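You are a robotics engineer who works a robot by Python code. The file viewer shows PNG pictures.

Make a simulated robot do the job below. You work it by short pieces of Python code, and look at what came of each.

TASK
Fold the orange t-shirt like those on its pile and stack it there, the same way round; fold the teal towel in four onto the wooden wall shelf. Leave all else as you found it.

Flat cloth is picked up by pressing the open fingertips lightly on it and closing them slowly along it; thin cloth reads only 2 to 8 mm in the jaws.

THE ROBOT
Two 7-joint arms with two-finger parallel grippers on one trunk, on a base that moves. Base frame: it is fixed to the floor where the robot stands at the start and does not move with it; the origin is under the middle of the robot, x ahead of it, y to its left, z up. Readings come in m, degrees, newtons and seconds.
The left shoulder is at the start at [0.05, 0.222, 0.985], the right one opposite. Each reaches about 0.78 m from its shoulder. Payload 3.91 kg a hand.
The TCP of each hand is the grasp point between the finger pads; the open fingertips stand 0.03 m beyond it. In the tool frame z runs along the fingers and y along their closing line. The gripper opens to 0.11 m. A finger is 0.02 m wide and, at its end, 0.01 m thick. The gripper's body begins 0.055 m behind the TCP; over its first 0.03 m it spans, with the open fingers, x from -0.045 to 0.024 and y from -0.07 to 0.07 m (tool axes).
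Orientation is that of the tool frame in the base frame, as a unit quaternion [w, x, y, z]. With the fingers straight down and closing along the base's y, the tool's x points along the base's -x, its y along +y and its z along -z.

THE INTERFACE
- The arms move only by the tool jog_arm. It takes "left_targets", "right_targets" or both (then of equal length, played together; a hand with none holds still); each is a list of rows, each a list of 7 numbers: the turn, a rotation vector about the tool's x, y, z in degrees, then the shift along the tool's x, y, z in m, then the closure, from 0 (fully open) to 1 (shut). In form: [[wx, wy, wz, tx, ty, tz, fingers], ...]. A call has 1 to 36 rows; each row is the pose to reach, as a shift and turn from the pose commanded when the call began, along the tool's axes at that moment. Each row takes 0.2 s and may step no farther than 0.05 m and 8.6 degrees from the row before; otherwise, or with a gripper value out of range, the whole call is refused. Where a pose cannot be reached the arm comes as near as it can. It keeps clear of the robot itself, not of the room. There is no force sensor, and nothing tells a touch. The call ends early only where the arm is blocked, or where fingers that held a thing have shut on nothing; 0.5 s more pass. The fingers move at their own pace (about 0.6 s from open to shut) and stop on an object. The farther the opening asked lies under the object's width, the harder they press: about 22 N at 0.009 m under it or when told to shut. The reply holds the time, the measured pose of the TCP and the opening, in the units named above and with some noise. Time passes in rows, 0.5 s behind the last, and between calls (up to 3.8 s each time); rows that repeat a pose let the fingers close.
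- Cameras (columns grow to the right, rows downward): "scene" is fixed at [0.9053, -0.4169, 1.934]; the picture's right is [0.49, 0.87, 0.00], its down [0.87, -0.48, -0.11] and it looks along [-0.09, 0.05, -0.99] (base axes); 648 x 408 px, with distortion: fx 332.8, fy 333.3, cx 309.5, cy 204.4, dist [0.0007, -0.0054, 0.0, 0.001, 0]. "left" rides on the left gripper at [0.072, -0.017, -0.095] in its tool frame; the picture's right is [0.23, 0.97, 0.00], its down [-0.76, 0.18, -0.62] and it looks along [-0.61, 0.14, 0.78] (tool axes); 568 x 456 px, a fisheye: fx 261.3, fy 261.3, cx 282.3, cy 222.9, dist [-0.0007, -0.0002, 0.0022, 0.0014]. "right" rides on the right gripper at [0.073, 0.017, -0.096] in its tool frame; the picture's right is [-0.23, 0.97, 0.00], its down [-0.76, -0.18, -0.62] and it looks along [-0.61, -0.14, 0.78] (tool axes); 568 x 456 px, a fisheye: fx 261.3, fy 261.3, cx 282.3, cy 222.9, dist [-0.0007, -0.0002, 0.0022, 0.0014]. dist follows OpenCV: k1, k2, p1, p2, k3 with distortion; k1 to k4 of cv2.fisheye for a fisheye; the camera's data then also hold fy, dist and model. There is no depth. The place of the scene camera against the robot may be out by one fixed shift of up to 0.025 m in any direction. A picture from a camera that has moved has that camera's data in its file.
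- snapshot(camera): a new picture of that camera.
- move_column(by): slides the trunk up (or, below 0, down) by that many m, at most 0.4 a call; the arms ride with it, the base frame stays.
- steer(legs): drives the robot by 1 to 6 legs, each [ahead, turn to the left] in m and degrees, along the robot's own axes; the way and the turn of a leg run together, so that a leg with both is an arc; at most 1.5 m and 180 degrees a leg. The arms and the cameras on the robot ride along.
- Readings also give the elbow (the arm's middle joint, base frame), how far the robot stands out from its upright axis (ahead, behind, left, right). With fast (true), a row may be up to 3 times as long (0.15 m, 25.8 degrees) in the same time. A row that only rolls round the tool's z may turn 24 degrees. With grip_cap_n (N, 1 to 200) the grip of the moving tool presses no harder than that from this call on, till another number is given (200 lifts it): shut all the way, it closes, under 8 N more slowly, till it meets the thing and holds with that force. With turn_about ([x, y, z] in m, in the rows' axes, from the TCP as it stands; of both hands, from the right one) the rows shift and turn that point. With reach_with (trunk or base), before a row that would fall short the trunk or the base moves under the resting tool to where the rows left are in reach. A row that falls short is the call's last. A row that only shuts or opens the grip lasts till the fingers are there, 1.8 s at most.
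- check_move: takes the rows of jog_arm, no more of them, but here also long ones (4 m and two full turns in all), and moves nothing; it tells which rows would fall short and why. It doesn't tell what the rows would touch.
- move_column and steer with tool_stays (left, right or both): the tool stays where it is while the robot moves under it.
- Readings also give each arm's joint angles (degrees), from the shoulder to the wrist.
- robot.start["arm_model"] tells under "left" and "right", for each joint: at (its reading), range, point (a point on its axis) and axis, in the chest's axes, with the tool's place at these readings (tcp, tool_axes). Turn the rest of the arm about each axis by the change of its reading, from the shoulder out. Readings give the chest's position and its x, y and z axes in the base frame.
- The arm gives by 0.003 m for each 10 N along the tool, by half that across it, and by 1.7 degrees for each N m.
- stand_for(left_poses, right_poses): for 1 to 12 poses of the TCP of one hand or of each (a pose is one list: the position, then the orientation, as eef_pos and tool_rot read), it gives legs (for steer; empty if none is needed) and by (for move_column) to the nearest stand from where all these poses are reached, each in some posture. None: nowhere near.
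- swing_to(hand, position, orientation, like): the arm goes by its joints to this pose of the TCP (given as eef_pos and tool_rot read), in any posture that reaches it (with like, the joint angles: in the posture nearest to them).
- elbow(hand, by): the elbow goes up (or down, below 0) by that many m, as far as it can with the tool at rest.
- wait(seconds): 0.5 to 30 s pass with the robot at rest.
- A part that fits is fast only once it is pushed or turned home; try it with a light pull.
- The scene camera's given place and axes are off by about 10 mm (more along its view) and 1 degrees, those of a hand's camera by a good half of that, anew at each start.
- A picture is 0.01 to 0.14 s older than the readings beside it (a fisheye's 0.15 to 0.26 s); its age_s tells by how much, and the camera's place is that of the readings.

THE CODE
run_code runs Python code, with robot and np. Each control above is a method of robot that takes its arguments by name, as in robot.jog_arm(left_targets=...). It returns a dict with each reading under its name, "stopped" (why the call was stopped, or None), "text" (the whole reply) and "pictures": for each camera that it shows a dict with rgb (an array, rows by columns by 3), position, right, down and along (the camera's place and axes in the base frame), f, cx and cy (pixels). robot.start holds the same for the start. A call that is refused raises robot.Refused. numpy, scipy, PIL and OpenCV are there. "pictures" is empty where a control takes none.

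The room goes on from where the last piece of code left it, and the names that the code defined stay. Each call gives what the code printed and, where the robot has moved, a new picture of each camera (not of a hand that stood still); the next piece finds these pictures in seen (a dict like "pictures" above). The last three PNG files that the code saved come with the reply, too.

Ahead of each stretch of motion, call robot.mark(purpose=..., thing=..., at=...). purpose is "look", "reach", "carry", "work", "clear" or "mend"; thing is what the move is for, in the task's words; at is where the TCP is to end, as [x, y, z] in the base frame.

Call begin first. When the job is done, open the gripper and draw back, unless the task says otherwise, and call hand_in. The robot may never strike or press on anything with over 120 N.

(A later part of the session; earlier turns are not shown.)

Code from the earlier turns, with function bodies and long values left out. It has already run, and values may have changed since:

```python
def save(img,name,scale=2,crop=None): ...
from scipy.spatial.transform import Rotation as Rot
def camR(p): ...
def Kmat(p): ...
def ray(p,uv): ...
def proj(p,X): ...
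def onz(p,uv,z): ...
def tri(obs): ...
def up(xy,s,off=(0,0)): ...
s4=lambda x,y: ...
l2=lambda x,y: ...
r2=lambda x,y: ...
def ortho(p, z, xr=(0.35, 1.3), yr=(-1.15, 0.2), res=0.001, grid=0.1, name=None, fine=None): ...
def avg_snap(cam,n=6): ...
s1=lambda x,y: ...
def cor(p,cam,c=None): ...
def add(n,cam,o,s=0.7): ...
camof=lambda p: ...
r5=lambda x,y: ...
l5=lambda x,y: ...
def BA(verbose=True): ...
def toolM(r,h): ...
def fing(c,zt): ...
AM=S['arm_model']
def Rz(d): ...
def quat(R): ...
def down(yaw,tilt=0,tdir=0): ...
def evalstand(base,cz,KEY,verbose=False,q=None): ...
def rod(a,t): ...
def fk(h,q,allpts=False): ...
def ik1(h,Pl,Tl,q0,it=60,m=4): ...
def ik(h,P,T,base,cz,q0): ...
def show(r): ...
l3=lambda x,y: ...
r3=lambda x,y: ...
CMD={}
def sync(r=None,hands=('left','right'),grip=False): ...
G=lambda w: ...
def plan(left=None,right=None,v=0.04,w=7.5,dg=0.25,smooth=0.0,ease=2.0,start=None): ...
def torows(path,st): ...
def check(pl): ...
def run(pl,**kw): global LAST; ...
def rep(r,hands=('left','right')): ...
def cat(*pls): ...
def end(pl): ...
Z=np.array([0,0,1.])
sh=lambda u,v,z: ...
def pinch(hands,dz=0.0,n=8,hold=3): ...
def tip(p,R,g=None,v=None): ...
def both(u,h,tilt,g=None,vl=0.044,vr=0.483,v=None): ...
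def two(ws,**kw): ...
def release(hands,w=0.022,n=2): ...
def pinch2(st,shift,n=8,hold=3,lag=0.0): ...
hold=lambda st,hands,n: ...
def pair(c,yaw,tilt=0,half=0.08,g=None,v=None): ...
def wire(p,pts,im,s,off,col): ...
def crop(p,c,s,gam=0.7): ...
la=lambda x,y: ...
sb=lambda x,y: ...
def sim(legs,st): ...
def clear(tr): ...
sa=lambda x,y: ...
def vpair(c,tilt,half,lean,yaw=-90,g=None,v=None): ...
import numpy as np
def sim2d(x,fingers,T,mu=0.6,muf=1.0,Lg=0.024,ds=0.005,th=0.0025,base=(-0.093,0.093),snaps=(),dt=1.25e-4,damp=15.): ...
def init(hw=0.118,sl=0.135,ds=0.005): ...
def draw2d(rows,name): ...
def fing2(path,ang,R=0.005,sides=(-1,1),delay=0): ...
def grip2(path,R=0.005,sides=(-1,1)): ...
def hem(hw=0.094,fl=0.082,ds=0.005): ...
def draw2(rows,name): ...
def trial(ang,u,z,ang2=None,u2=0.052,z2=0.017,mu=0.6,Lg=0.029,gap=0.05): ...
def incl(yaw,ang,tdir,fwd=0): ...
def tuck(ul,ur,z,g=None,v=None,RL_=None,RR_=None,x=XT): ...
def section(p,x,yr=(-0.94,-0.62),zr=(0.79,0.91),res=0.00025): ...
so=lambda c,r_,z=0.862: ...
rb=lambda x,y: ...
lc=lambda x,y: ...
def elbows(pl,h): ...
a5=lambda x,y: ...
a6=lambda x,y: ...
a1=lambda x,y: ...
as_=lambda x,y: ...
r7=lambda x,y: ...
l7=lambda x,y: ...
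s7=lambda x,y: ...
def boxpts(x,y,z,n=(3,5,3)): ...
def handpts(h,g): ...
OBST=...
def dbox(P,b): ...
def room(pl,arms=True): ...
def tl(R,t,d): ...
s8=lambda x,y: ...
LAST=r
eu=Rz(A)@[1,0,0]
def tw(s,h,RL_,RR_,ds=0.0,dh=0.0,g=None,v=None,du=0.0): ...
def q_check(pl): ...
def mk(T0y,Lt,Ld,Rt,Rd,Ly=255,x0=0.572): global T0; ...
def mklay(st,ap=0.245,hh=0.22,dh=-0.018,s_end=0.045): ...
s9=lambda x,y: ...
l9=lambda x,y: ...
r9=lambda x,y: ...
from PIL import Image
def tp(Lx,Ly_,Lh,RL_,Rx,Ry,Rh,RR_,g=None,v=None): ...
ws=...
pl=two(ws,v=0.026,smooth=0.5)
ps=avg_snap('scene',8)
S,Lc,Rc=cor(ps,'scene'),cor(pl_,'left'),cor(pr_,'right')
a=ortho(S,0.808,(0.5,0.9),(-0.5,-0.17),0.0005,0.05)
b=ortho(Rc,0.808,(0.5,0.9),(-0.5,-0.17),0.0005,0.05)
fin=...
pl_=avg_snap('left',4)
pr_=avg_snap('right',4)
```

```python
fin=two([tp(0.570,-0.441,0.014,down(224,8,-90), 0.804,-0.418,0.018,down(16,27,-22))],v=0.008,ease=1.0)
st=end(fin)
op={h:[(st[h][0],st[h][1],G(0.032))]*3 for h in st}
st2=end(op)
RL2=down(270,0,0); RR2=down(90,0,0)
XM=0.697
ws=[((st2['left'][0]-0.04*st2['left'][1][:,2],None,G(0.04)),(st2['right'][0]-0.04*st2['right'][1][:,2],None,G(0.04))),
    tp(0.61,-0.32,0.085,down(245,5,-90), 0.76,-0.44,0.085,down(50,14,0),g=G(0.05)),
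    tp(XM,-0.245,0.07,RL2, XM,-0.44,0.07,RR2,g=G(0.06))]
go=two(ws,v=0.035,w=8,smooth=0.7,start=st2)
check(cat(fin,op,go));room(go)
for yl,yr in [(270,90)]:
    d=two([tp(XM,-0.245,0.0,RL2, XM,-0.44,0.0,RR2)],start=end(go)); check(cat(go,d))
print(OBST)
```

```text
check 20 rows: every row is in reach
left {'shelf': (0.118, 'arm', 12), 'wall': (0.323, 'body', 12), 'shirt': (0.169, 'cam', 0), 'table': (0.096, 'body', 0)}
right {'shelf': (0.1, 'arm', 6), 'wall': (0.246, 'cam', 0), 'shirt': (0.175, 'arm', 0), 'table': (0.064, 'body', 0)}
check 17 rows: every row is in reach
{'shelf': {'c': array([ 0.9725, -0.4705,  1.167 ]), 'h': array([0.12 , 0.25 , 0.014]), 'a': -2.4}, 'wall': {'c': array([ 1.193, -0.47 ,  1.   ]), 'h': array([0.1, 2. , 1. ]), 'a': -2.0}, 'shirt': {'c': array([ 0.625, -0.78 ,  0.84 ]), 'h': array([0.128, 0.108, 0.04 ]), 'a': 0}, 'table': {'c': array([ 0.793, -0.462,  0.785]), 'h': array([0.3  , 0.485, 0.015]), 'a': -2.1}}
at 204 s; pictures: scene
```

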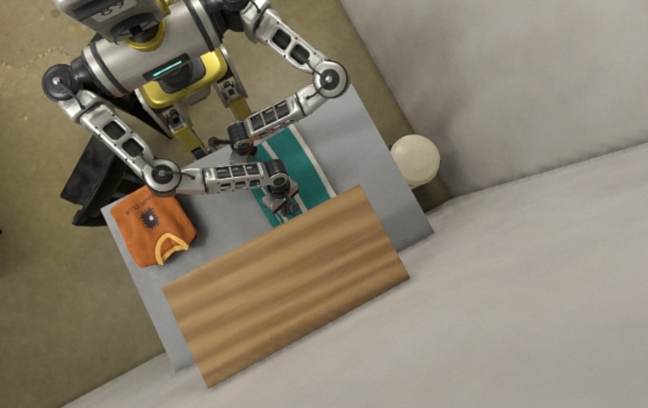

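```python
robot.mark(purpose='work',thing='teal towel',at=[float(x) for x in end(fin)['left'][0]])
r=run(cat(fin,op))
robot.mark(purpose='reach',thing='teal towel',at=[float(x) for x in end(go)['left'][0]])
r=run(go)
ps=avg_snap('scene',8); pl_=avg_snap('left',6); pr_=avg_snap('right',4)
S,Lc,Rc=cor(ps,'scene'),cor(pl_,'left'),cor(pr_,'right')
ims=[ortho(p,0.806,(0.5,0.9),(-0.51,-0.17),0.0007,0.05) for p in (S,Lc,Rc)]
Image.fromarray(np.hstack(ims)).save('o.png')
save(pl_['rgb'],'l.png',2);save(pr_['rgb'],'r.png',2)
```

```text
left at [ 0.5698 -0.4366  0.8457] err mm [-0.2  0.2 -0. ] deg 0.20 w 0.0324 q [87, 25, -114, 122, -109, 62, -33] elb [0.606, -0.142, 1.137]
right at [ 0.7919 -0.4131  0.8471] err mm [ 0.5 -0.2  0.4] deg 0.26 w 0.0318 q [81, -9, -108, 62, -118, 75, 64] elb [0.609, -0.633, 1.111]
t 205.8 chest [0.275, -0.4709, 1.1614]
left at [ 0.6966 -0.2446  0.9028] err mm [-0.4  0.4  0.8] deg 0.72 w 0.0579 q [97, 53, -113, 109, -92, 72, -34] elb [0.526, -0.027, 1.181]
right at [ 0.6973 -0.4411  0.9018] err mm [ 0.3 -1.1 -0.2] deg 0.54 w 0.0597 q [87, 7, -100, 85, -91, 79, -12] elb [0.619, -0.714, 1.145]
t 208.8 chest [0.275, -0.471, 1.1633]
at 209 s; pictures: scene, right, left, o.png, l.png, r.png
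```

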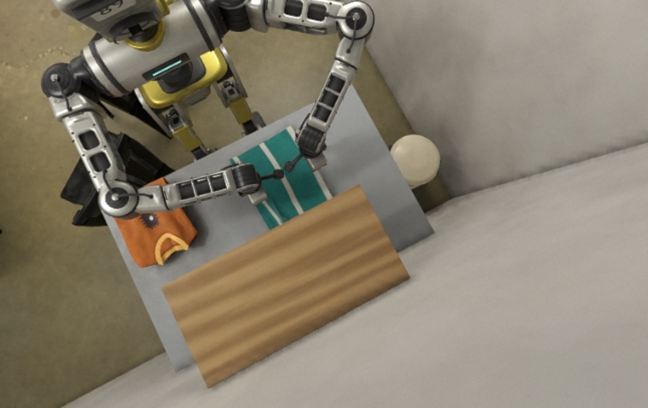

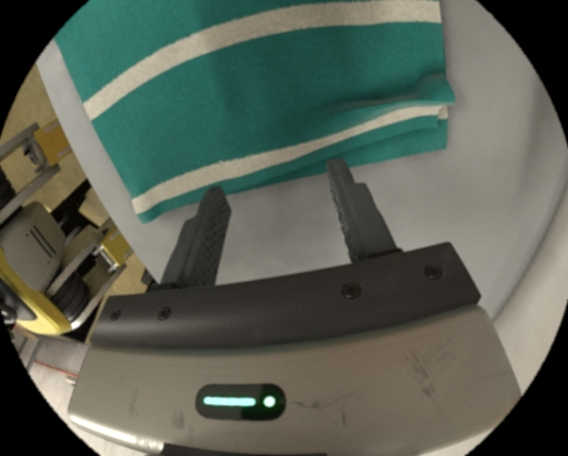

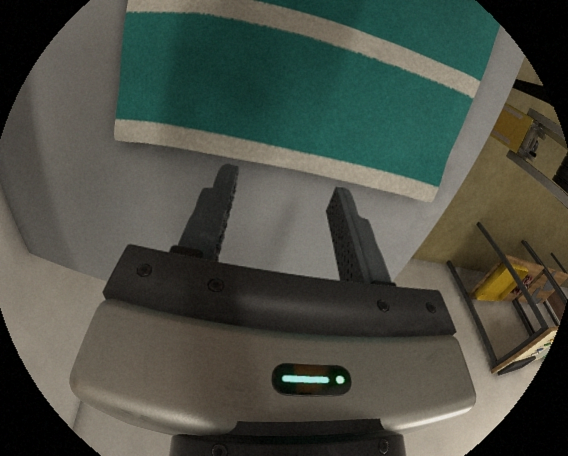

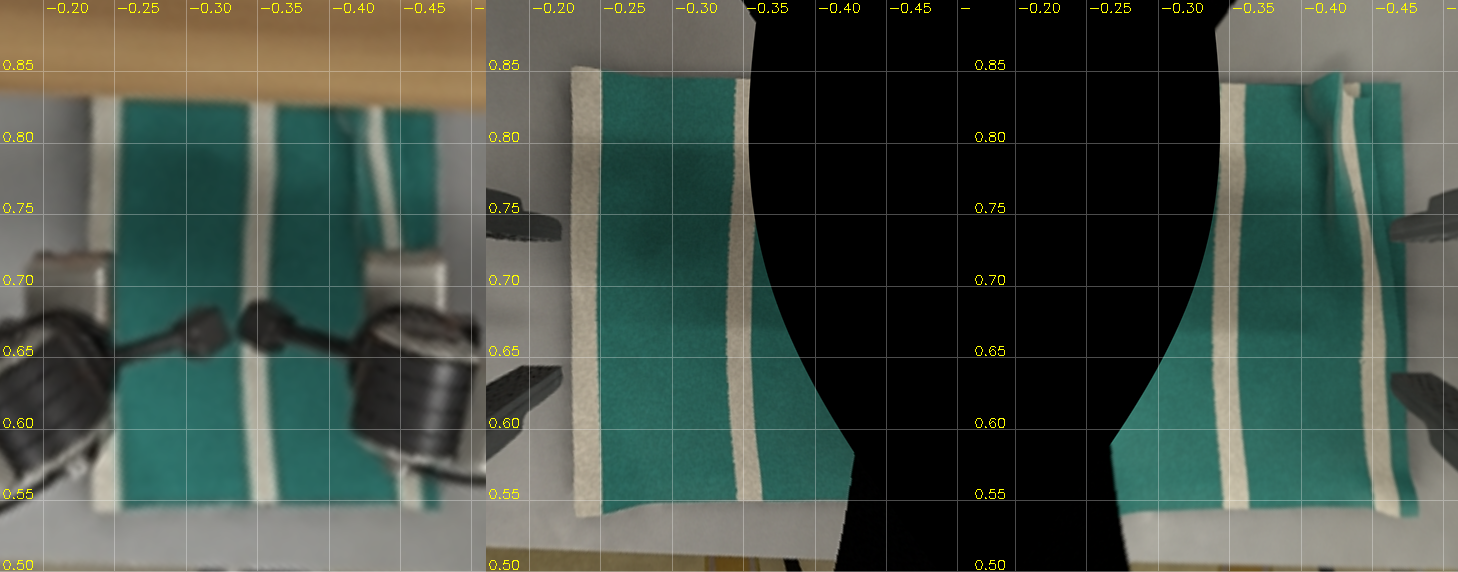

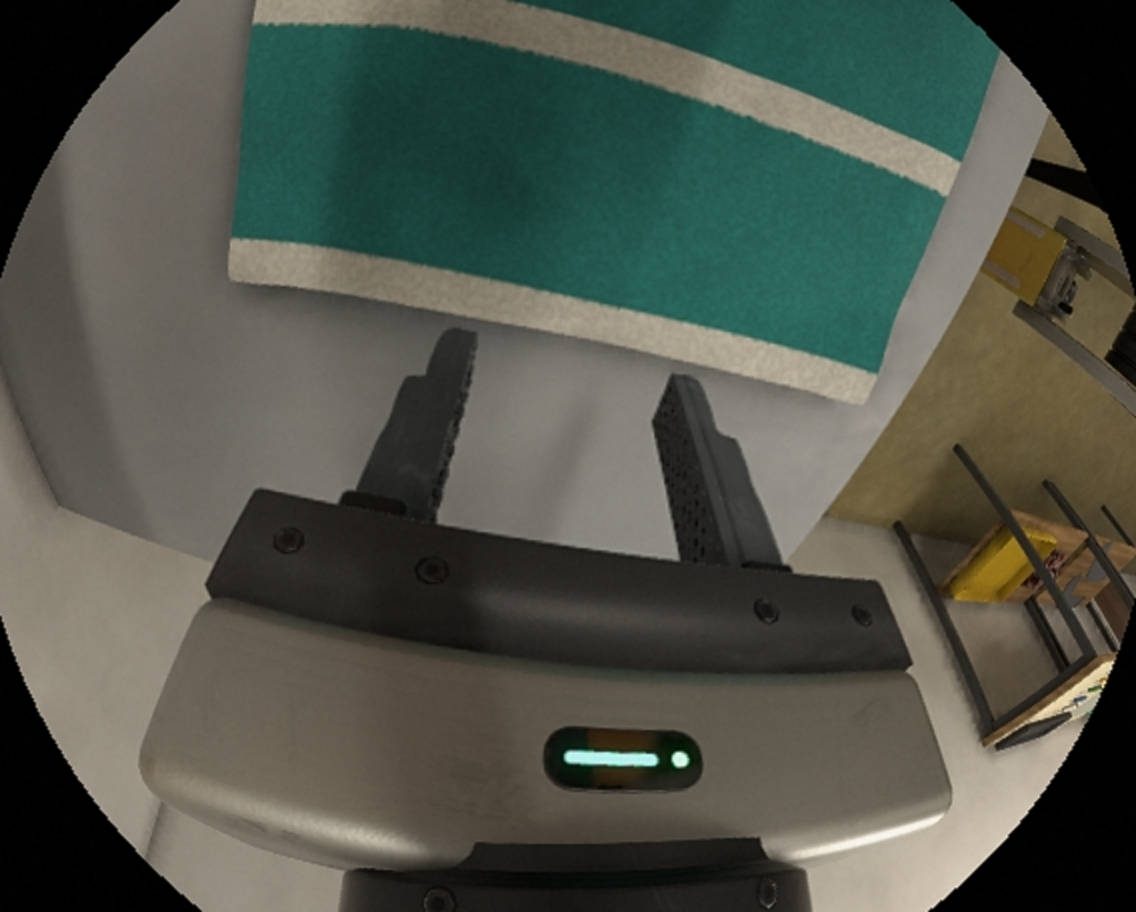

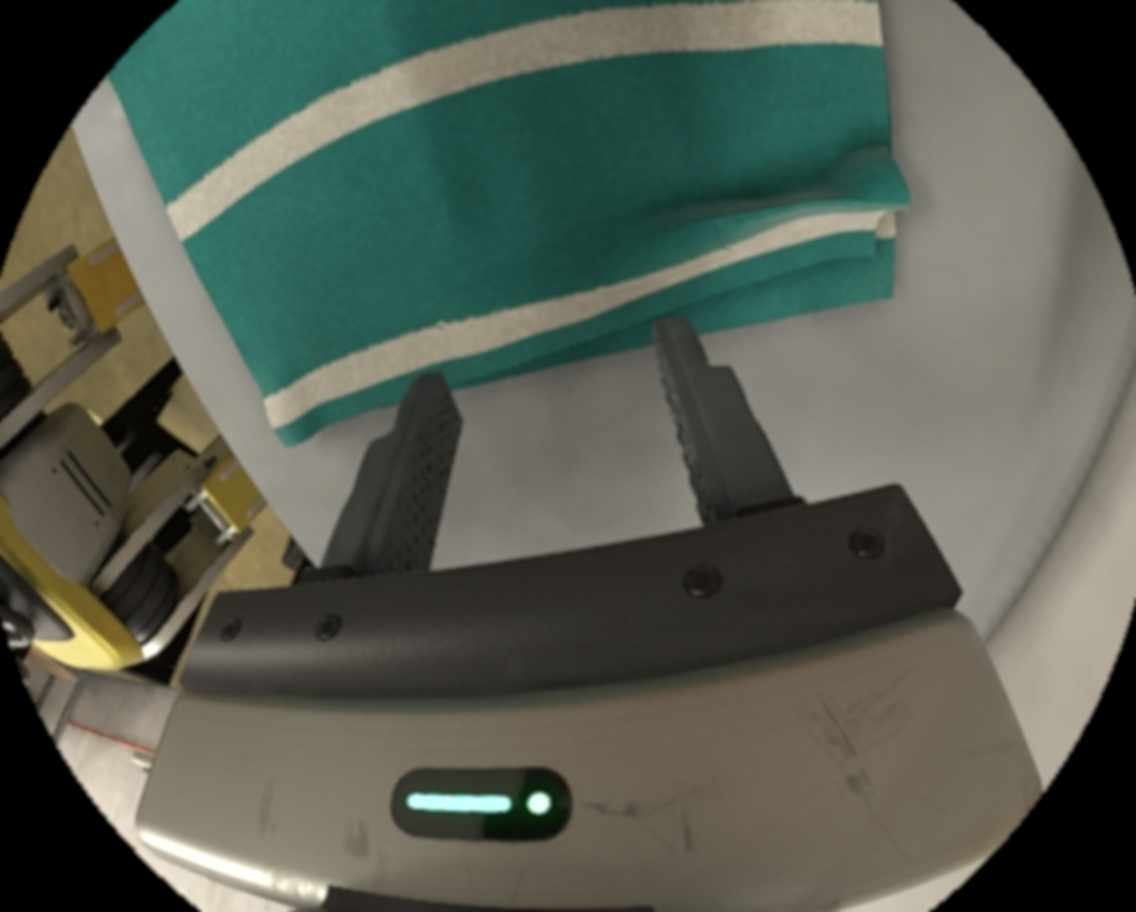

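```python
def sp(x,y,z,tilt,a=0.0,half=0.10,g=None,v=None,lean=0.0):
    "pair of fingertip points on a line across, fingers tipped forward"
    e=Rz(a)@np.array([0,1.,0]);c=np.array([x,y,z]);out=[]
    for s,yaw in((1,270),(-1,90)):
        R=down(yaw+a,tilt,a)
        if lean: R=R@Rot.from_rotvec([0,np.radians(lean),0]).as_matrix()
        out.append(tip(c+s*half*e,R,g,v))
    return tuple(out)
def keys(L): return [(n,w[0][0],w[0][1],w[1][0],w[1][1]) for n,w in L]
print(sp(1,0,1,0,lean=8)[0][1][:,2],sp(1,0,1,0,lean=8)[1][1][:,2])
for tl in (60,70,78):
  K=keys([('pinch',sp(0.696,-0.352,0.802,0)),('lift',sp(0.70,-0.37,1.0,12)),('mid',sp(0.76,-0.42,1.2,40,-1)),('over',sp(0.84,-0.46,1.345,62,-2.4)),('far',sp(1.04,-0.47,1.33,tl,-2.4)),('far2',sp(1.035,-0.47,1.30,tl,-2.4)),('half',sp(0.96,-0.47,1.26,62,-2.4)),('end',sp(0.90,-0.47,1.195,55,-2.4))])
  for cz in (1.164,1.24):
    q={h:np.array(LAST[h+'_joint angles'],float) for h in('left','right')}
    print(tl,cz,evalstand((0.275,-0.471,-0.7),cz,K,q=q))
q={h:np.array(LAST[h+'_joint angles'],float) for h in('left','right')}
evalstand((0.275,-0.471,-0.7),1.24,K,True,q=q)
print(AM['left']['range'],AM['right']['range'])
```

```text
[-0.     -0.1392 -0.9903] [-0.      0.1392 -0.9903]
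60 1.164 [('far', 'l', 0.011, 2), ('far', 'r', 0.012, 3)]
60 1.24 []
70 1.164 []
70 1.24 []
78 1.164 []
78 1.24 []
pinch left [  80.   43. -119.   94. -102.   55.  -32.] 0.0 0.0 elbow [ 0.56 -0.06  1.19]
pinch right [  72.    4. -108.   73. -103.   67.  -16.] 0.0 0.0 elbow [ 0.6  -0.7   1.14]
lift left [ 105.   53. -112.  120.  -99.   72.  -22.] 0.0 0.0 elbow [ 0.52 -0.02  1.28]
lift right [  94.   14.  -99.  102. -100.   81.   -2.] 0.0 0.0 elbow [ 0.61 -0.75  1.26]
mid left [ 123.   47. -101.  120. -102.   79.  -15.] 0.0 0.0 elbow [ 0.52 -0.05  1.36]
mid right [ 116.   25.  -92.  111. -105.   87.   -3.] 0.0 0.0 elbow [ 0.57 -0.8   1.36]
over left [ 128.   36.  -96.  103. -114.   74.  -20.] 0.0 0.0 elbow [ 0.53 -0.09  1.39]
over right [ 124.   28.  -91.  100. -118.   83.  -15.] 0.0 0.0 elbow [ 0.55 -0.82  1.39]
far left [ 111.   17. -101.   58. -136.   43.  -23.] 0.0 0.0 elbow [ 0.6  -0.19  1.34]
far right [ 109.   13.  -97.   57. -140.   50.  -21.] 0.0 0.0 elbow [ 0.6  -0.74  1.33]
far2 left [ 108.   19. -102.   63. -141.   44.  -17.] 0.0 0.0 elbow [ 0.6  -0.18  1.33]
far2 right [ 107.   15.  -99.   62. -145.   51.  -15.] 0.0 0.0 elbow [ 0.6  -0.75  1.32]
half left [ 113.   26. -102.   81. -124.   58.  -23.] 0.0 0.0 elbow [ 0.58 -0.14  1.35]
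half right [ 110.   22.  -96.   80. -128.   65.  -20.] 0.0 0.0 elbow [ 0.59 -0.79  1.33]
end left [ 112.   31. -104.   96. -124.   64.  -15.] 0.0 0.0 elbow [ 0.58 -0.11  1.33]
end right [ 108.   28.  -98.   96. -128.   72.  -12.] 0.0 0.0 elbow [ 0.58 -0.82  1.32]
[[-66.0, 170.0], [-23.0, 147.0], [-147.0, 147.0], [2.0, 144.0], [-164.0, 164.0], [-115.0, 115.0], [-172.0, 172.0]] [[-66.0, 170.0], [-23.0, 147.0], [-147.0, 147.0], [2.0, 144.0], [-164.0, 164.0], [-115.0, 115.0], [-172.0, 172.0]]
at 209 s; pictures: none, as the robot has not moved
```

```python
XM=0.695
dn=two([sp(XM,-0.352,0.818,0,g=G(0.056),v=0.03),sp(XM,-0.352,0.8003,0,g=G(0.056),v=0.009)],ease=1.5)
check(dn)
robot.mark(purpose='reach',thing='teal towel',at=[float(x) for x in end(dn)['left'][0]])
r=run(dn)
```

```text
check 6 rows: every row is in reach
left at [ 0.695  -0.2522  0.8359] err mm [ 0.  -0.2  5.6] deg 0.36 w 0.0549 q [90, 48, -117, 104, -97, 64, -32] elb [0.543, -0.043, 1.154]
right at [ 0.6952 -0.4519  0.8363] err mm [0.2 0.1 6. ] deg 0.28 w 0.0543 q [82, 7, -106, 83, -97, 72, -13] elb [0.615, -0.715, 1.115]
t 210.4 chest [0.2734, -0.4711, 1.1642]
at 210 s; pictures: scene, right, left
```

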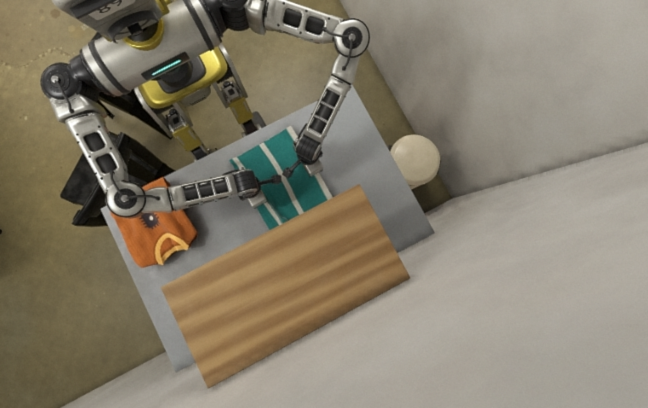

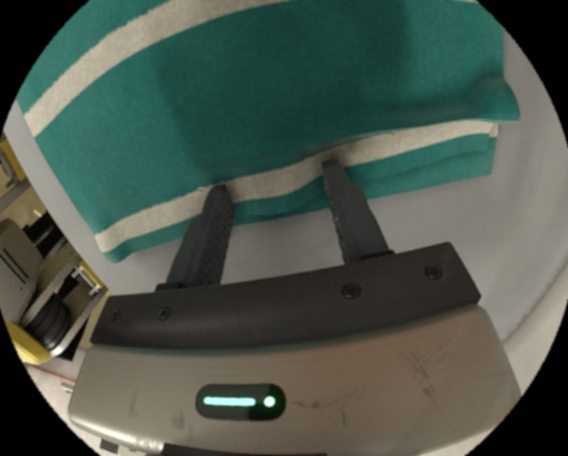

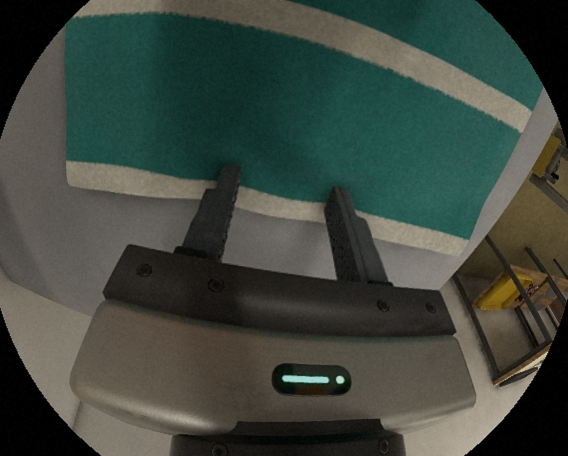

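```python
st={h:(CMD[h][0]+Z*0.0025,CMD[h][1],CMD[h][2]) for h in CMD}
pc=pinch2(st,{'left':0*eu,'right':0*eu},n=8,hold=3)
robot.mark(purpose='work',thing='teal towel',at=[float(x) for x in st['left'][0]])
r=run(pc)
pl_=avg_snap('left',3); pr_=avg_snap('right',3)
save(pl_['rgb'],'l.png',2);save(pr_['rgb'],'r.png',2)
```

```text
left at [ 0.6951 -0.2526  0.8368] err mm [ 0.1 -0.6  4. ] deg 0.44 w 0.0096 q [90, 48, -117, 104, -98, 64, -31] elb [0.543, -0.0419, 1.154]
right at [ 0.6956 -0.4518  0.8368] err mm [0.6 0.2 4. ] deg 0.50 w 0.012 q [82, 7, -106, 83, -96, 72, -13] elb [0.615, -0.715, 1.115]
t 213.3 chest [0.2741, -0.4712, 1.1637]
at 213 s; pictures: scene, right, left, l.png, r.png
```

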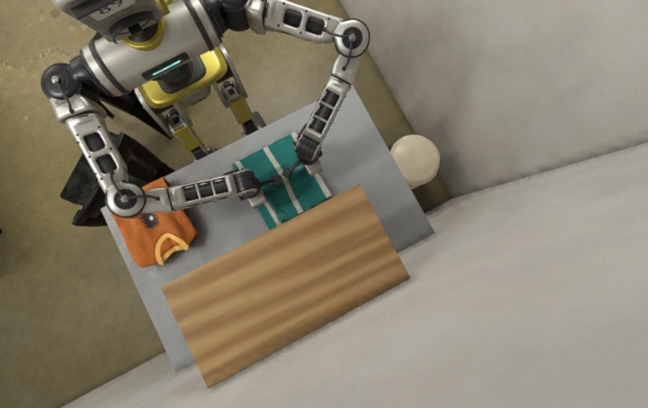

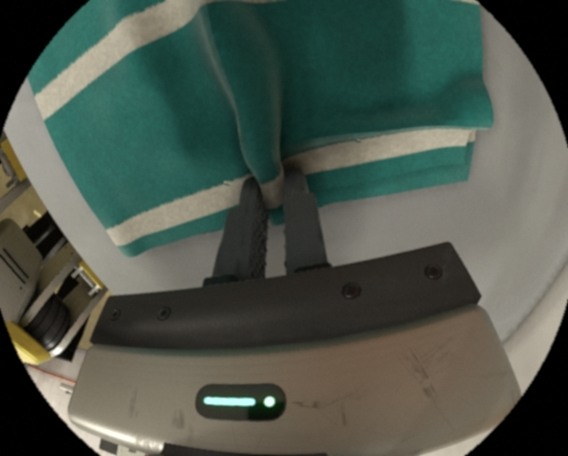

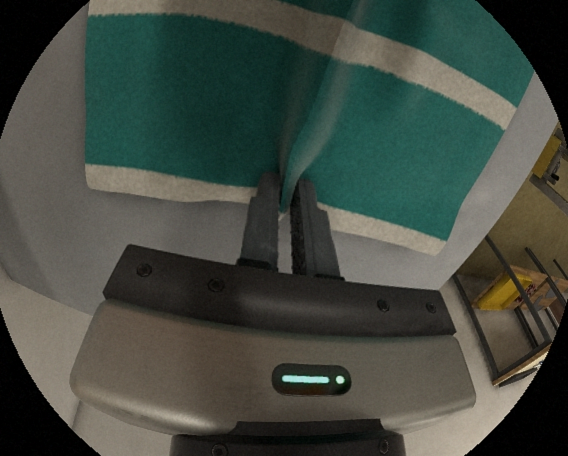

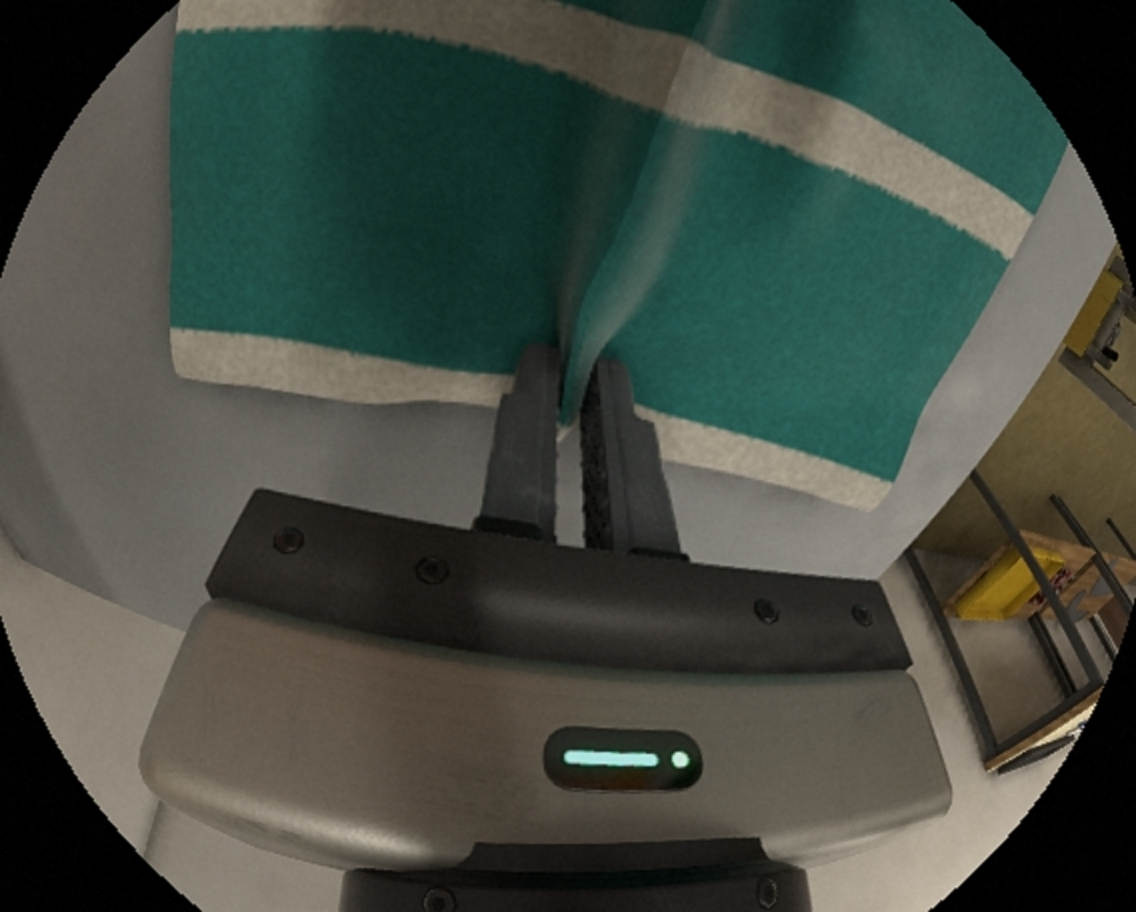

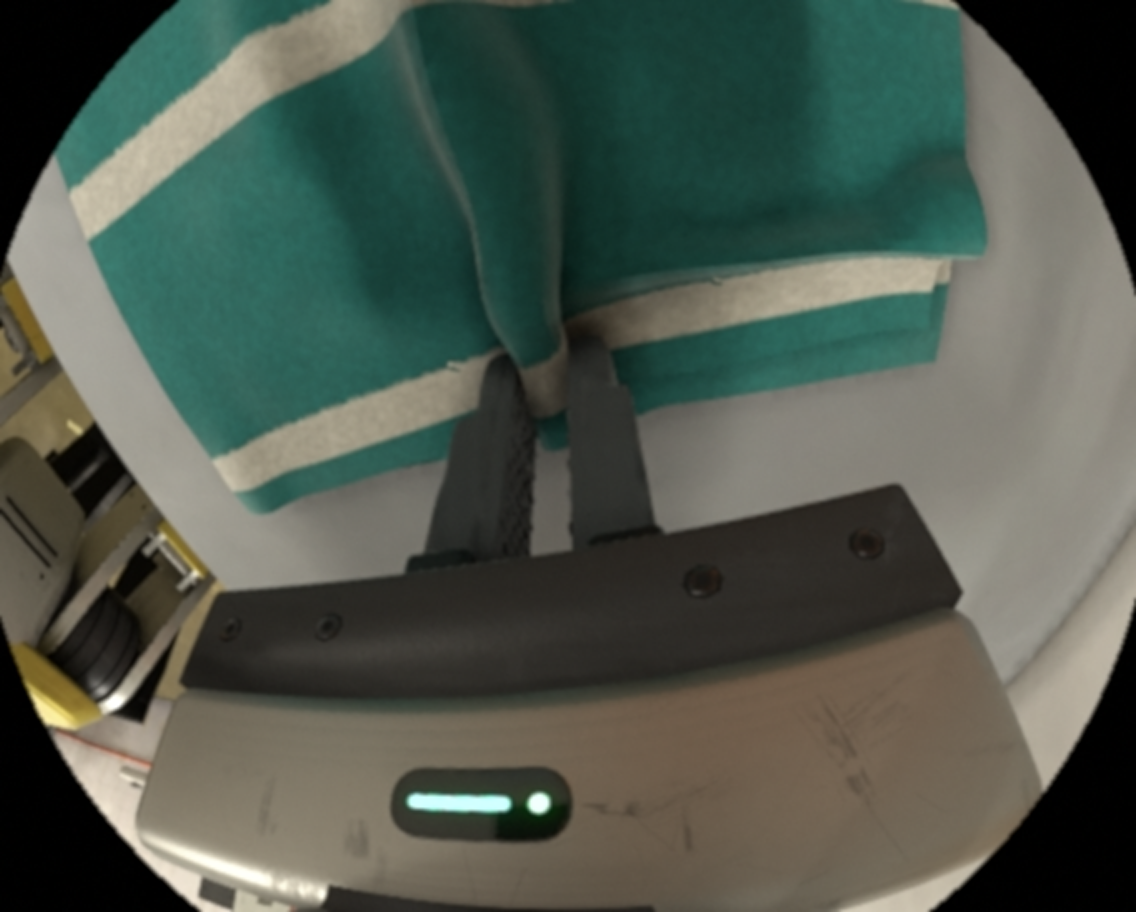

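```python
lift=two([sp(XM,-0.352,0.815,0,v=0.008),sp(XM,-0.352,0.86,0,v=0.02),sp(XM+0.002,-0.354,0.945,2,v=0.028),sp(0.71,-0.375,1.02,14,-0.5,v=0.035)],smooth=0.5,ease=1.5)
carry=two([sp(0.765,-0.425,1.2,40,-1.5),sp(0.83,-0.462,1.35,62,-2.4),sp(0.93,-0.47,1.365,68,-2.4),sp(1.03,-0.473,1.345,72,-2.4,v=0.025)],v=0.038,smooth=1.2,ease=3,start=end(lift))
check(cat(lift,carry));room(cat(lift,carry))
robot.mark(purpose='work',thing='teal towel',at=[float(x) for x in end(lift)['left'][0]])
r=run(lift)
ps=avg_snap('scene',6);pl_=avg_snap('left',4); pr_=avg_snap('right',3)
save(crop(ps,(200,90,370,240),1,0.7),'s.png',5)
save(crop(pl_,(0,0,568,330),1,0.75),'l.png',2);save(crop(pr_,(0,0,568,330),1,0.75),'r.png',2)
```

```text
check 30 rows: every row is in reach
left {'shelf': (0.085, 'finger', 17), 'wall': (0.059, 'finger', 29), 'shirt': (0.322, 'cam', 0), 'table': (0.09, 'body', 0)}
right {'shelf': (0.082, 'body', 13), 'wall': (0.06, 'finger', 29), 'shirt': (0.15, 'arm', 0), 'table': (0.09, 'body', 0)}
left at [ 0.7032 -0.2748  1.0485] err mm [-0.4  0.1 -0.6] deg 0.45 w 0.0087 q [115, 53, -105, 118, -87, 81, -26] elb [0.511, -0.027, 1.241]
right at [ 0.7022 -0.4746  1.0495] err mm [0.3 0.3 0.4] deg 0.29 w 0.0117 q [104, 16, -93, 100, -90, 87, -6] elb [0.604, -0.759, 1.236]
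t 216.6 chest [0.2751, -0.4709, 1.164]
at 218 s; pictures: scene, right, left, s.png, l.png, r.png
```

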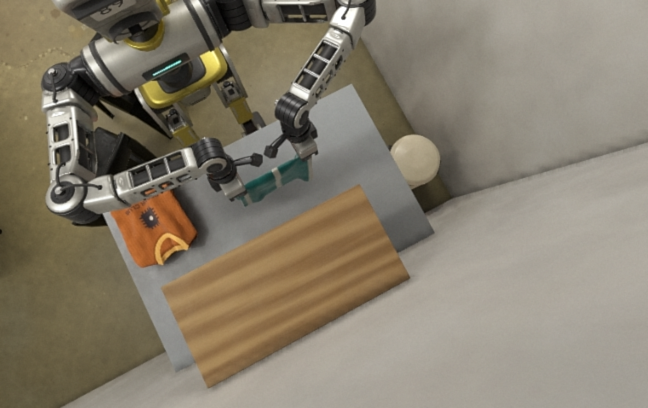

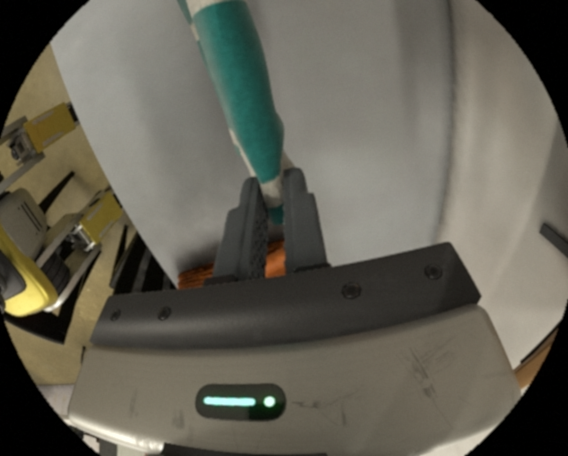

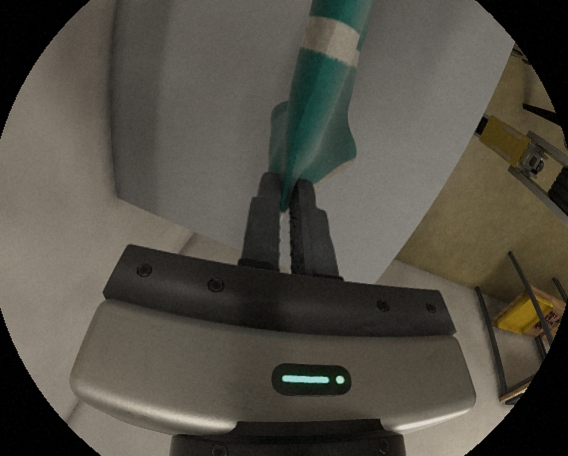

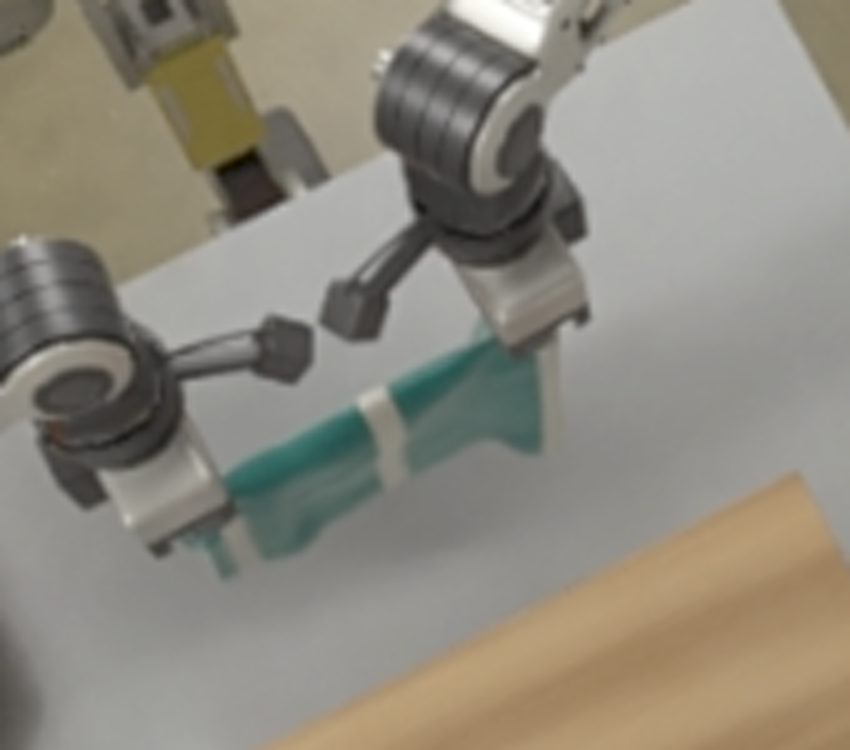

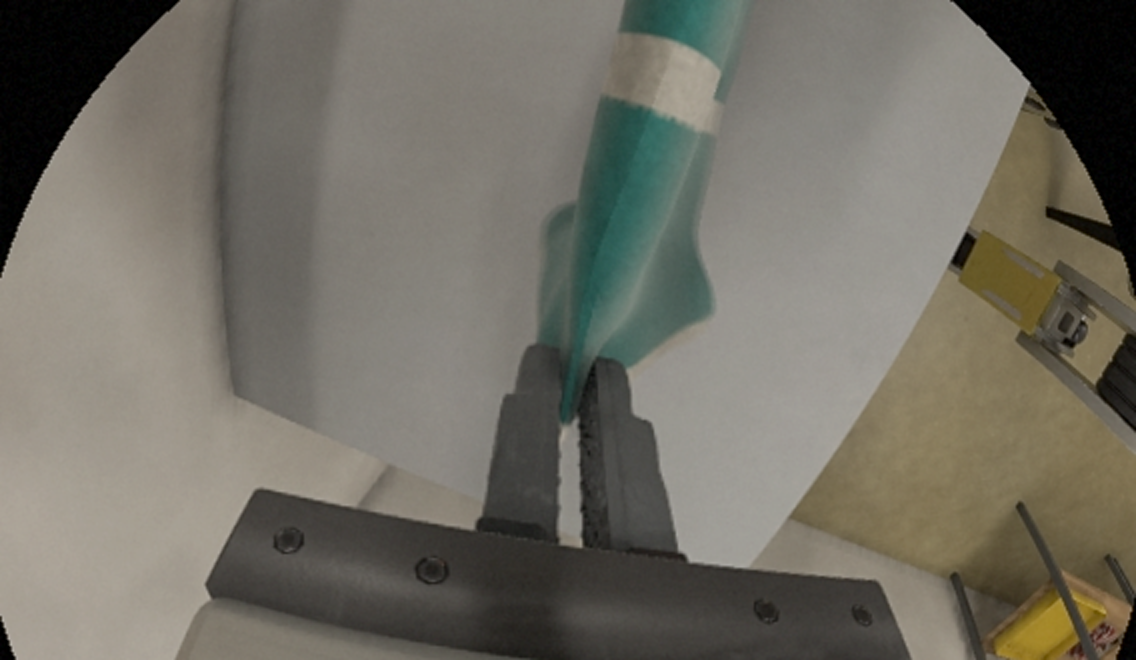

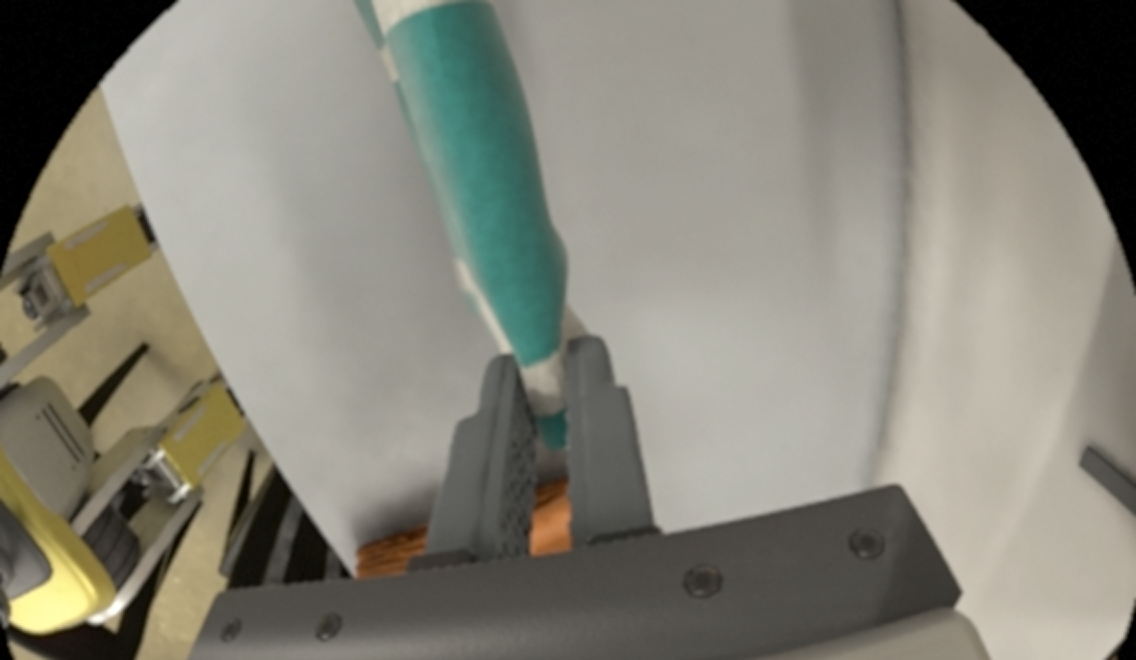

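```python
check(carry)
robot.mark(purpose='carry',thing='teal towel',at=[float(x) for x in end(carry)['left'][0]])
r=run(carry)
ps=avg_snap('scene',8);pl_=avg_snap('left',5); pr_=avg_snap('right',4)
S,Lc,Rc=cor(ps,'scene'),cor(pl_,'left'),cor(pr_,'right')
save(crop(ps,(180,190,420,400),1,0.8),'s.png',4)
save(crop(pl_,(0,0,568,330),1,0.75),'l.png',2);save(crop(pr_,(0,0,568,330),1,0.75),'r.png',2)
```

```text
check 19 rows: every row is in reach
left at [ 1.0054 -0.3715  1.3537] err mm [-0.3  0.4 -0.6] deg 0.17 w 0.0081 q [118, 8, -95, 38, -111, 49, -51] elb [0.592, -0.234, 1.302]
right at [ 0.9978 -0.5718  1.3539] err mm [ 0.5 -0.1 -0.4] deg 0.16 w 0.0111 q [117, 4, -90, 36, -120, 54, -47] elb [0.588, -0.697, 1.297]
t 222.7 chest [0.2751, -0.4709, 1.1631]
at 223 s; pictures: scene, right, left, s.png, l.png, r.png
```

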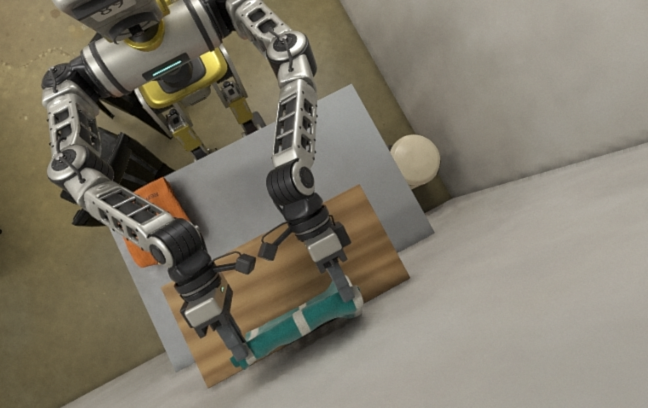

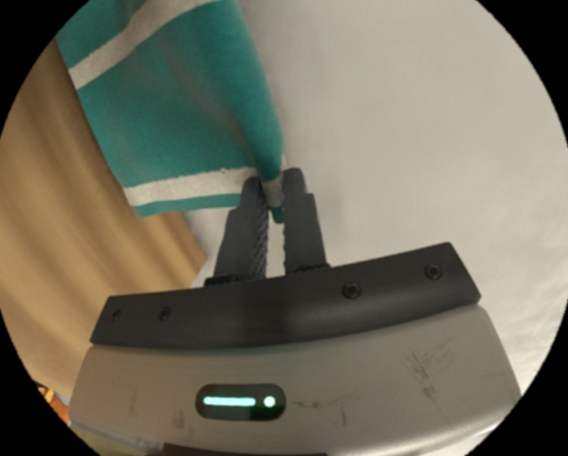

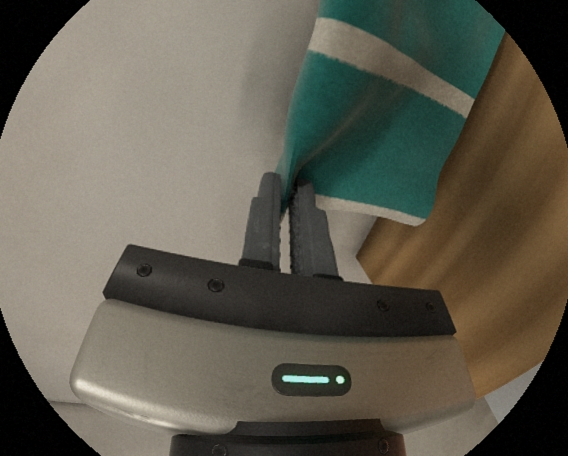

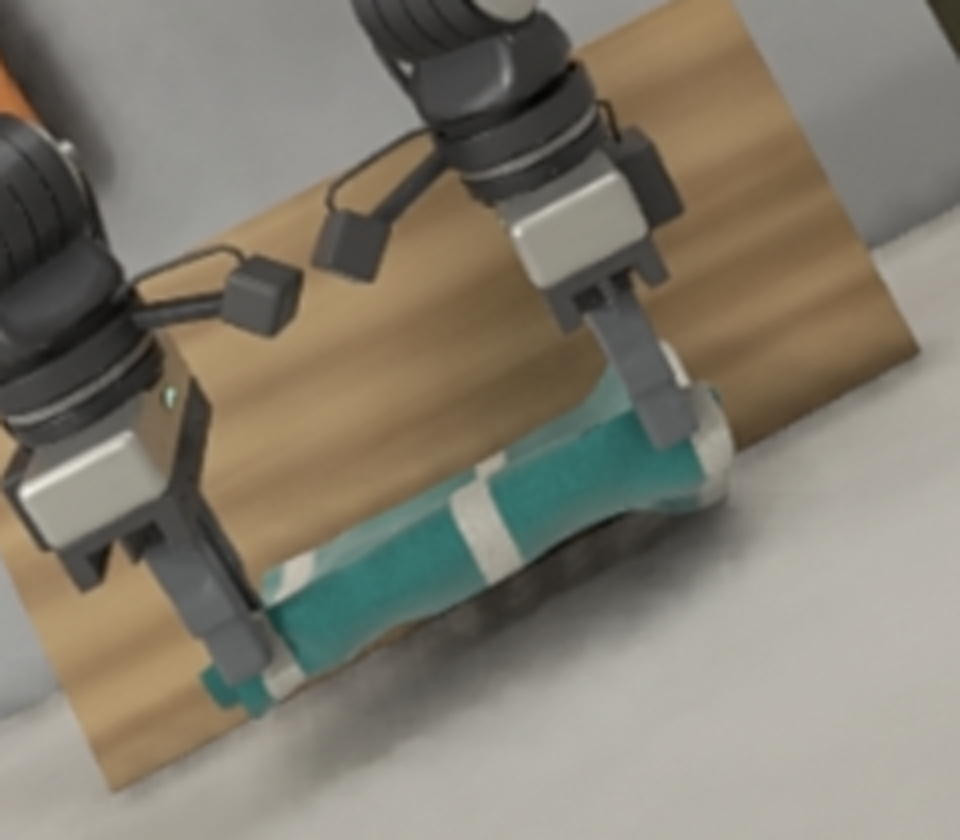

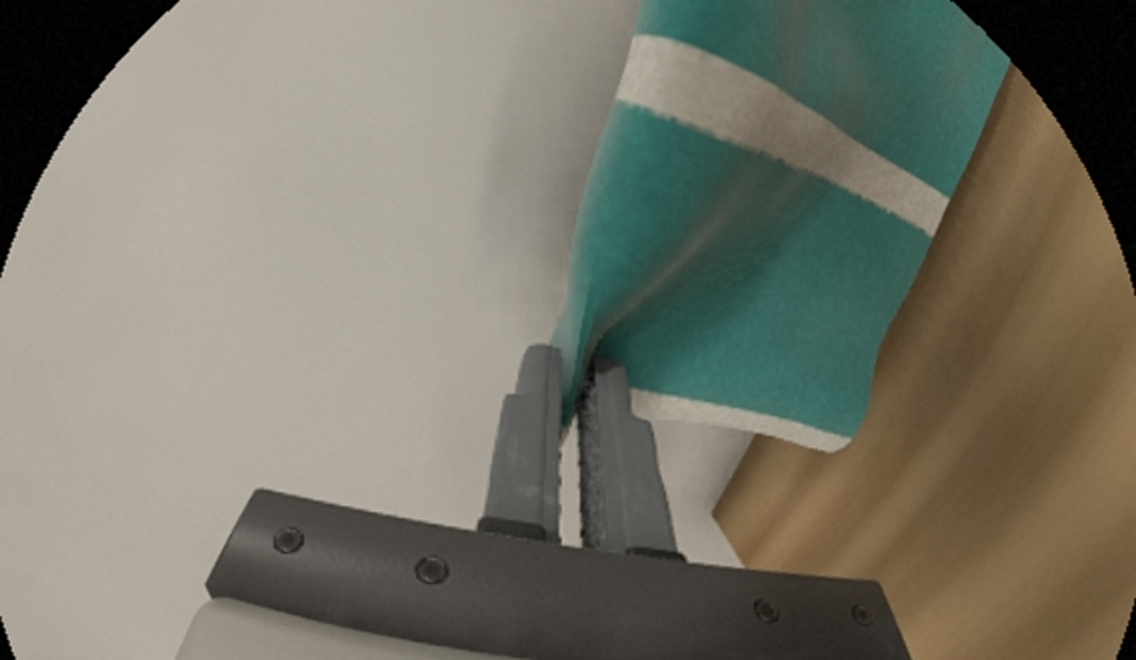

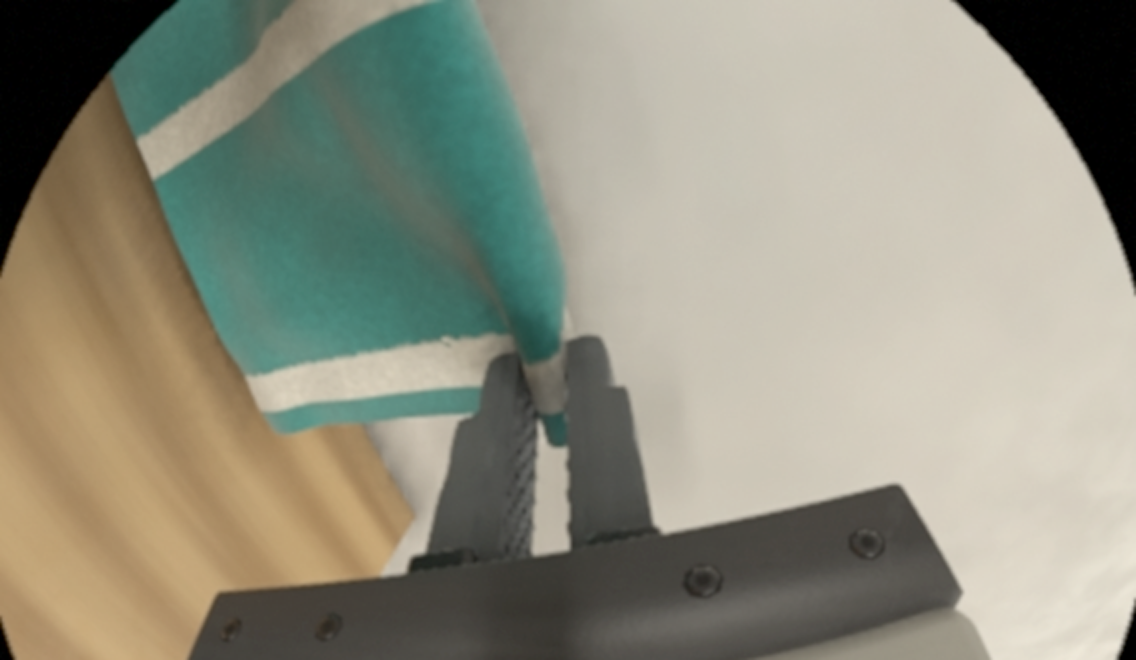

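```python
o=(180,190)
print('stripe bottom',tri([(S,up((490,455),4,o)),(Lc,up((942,217),2)),(Rc,up((146,158),2))]))
print('stripe bottom LR',tri([(Lc,up((950,199),2)),(Rc,up((155,179),2))]),tri([(Lc,up((934,237),2)),(Rc,up((137,138),2))]))
print('left corner',tri([(S,up((660,342),4,o)),(Lc,up((840,448),2))]))
print('right stripe',tri([(S,up((300,560),4,o)),(Rc,up((254,394),2))]))
print('right corner',tri([(S,up((266,574),4,o)),(Rc,up((280,432),2))]))
print('shelf FL',tri([(S,up((919,350),4,o)),(Lc,up((714,514),2))]))
print('shelf FR',tri([(S,up((112,791),4,o)),(Rc,up((414,516),2))]))
print('far side top',onz(S,up((510,578),4,o),1.31),onz(S,up((690,510),4,o),1.30),onz(S,up((690,510),4,o),1.24))
```

```text
stripe bottom (array([ 1.0225, -0.4606,  1.2219]), [0.0017, 0.0002, 0.0015])
stripe bottom LR (array([ 1.0284, -0.4695,  1.2124]), [0.0004, 0.0004]) (array([ 1.025 , -0.4524,  1.2185]), [0.0003, 0.0003])
left corner (array([ 1.0178, -0.355 ,  1.2202]), [0.0021, 0.0021])
right stripe (array([ 1.0205, -0.5694,  1.2122]), [0.0022, 0.0022])
right corner (array([ 1.0169, -0.5869,  1.2188]), [0.0016, 0.0016])
shelf FL (array([ 1.0997, -0.23  ,  1.1797]), [0.0021, 0.0021])
shelf FR (array([ 1.0803, -0.7201,  1.1823]), [0.003, 0.003])
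far side top [ 1.0588 -0.4697  1.31  ] [ 1.0765 -0.3845  1.3   ] [ 1.0923 -0.3837  1.24  ]
at 223 s; pictures: none, as the robot has not moved
```

```python
def shp(x,z,tilt,g=None,v=None): return sp(x,-0.473-(x-1.03)*0.042,z,tilt,-2.4,g=g,v=v)
for tl in (70,72,76):
    a=two([shp(1.058,1.321,tl)],v=0.015,ease=1.5)
    print(tl,q_check(a))
a=two([shp(1.058,1.321,72)],v=0.015,ease=1.5)
lay1=two([shp(1.03,1.308,70),shp(1.0,1.293,68),shp(0.972,1.268,66)],v=0.014,smooth=0.4,ease=1.5,start=end(a))
lay2=two([shp(0.945,1.236,63),shp(0.918,1.2,60)],v=0.014,smooth=0.4,ease=1.5,start=end(lay1))
check(cat(a,lay1,lay2));room(cat(a,lay1,lay2))
```

```text
70 every row is in reach
72 every row is in reach
76 every row is in reach
check 21 rows: every row is in reach
left {'shelf': (0.01, 'finger', 20), 'wall': (0.031, 'finger', 3), 'shirt': (0.411, 'body', 20), 'table': (0.373, 'body', 20)}
right {'shelf': (0.01, 'finger', 20), 'wall': (0.032, 'finger', 3), 'shirt': (0.303, 'body', 20), 'table': (0.373, 'body', 20)}
at 223 s; pictures: scene
```

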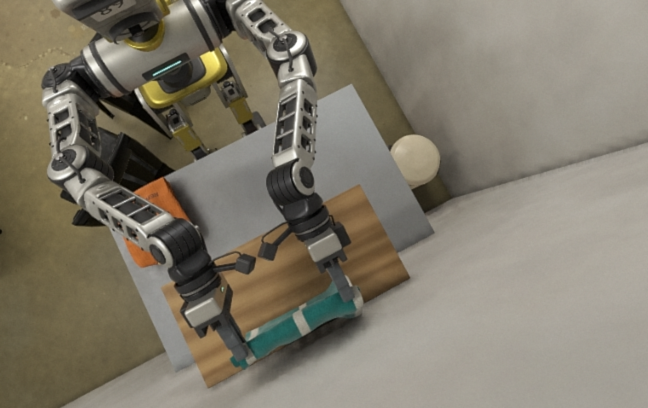

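```python
robot.mark(purpose='carry',thing='teal towel',at=[float(x) for x in end(lay2)['left'][0]])
r=run(cat(a,lay1))
ps=avg_snap('scene',8);pl_=avg_snap('left',5); pr_=avg_snap('right',4)
S,Lc,Rc=cor(ps,'scene'),cor(pl_,'left'),cor(pr_,'right')
save(crop(ps,(180,190,420,400),1,0.8),'s.png',4)
save(crop(pl_,(0,0,568,330),1,0.75),'l.png',2);save(crop(pr_,(0,0,568,330),1,0.75),'r.png',2)
```

```text
left at [ 0.9485 -0.3691  1.2807] err mm [-0.3  0.4  0.5] deg 0.47 w 0.0081 q [119, 22, -99, 71, -119, 58, -31] elb [0.579, -0.158, 1.297]
right at [ 0.9408 -0.5694  1.2806] err mm [ 0.4 -0.1  0.4] deg 0.24 w 0.0114 q [116, 18, -94, 70, -123, 64, -28] elb [0.581, -0.772, 1.29]
t 225.8 chest [0.2751, -0.4709, 1.1637]
at 226 s; pictures: scene, right, left, s.png, l.png, r.png
```

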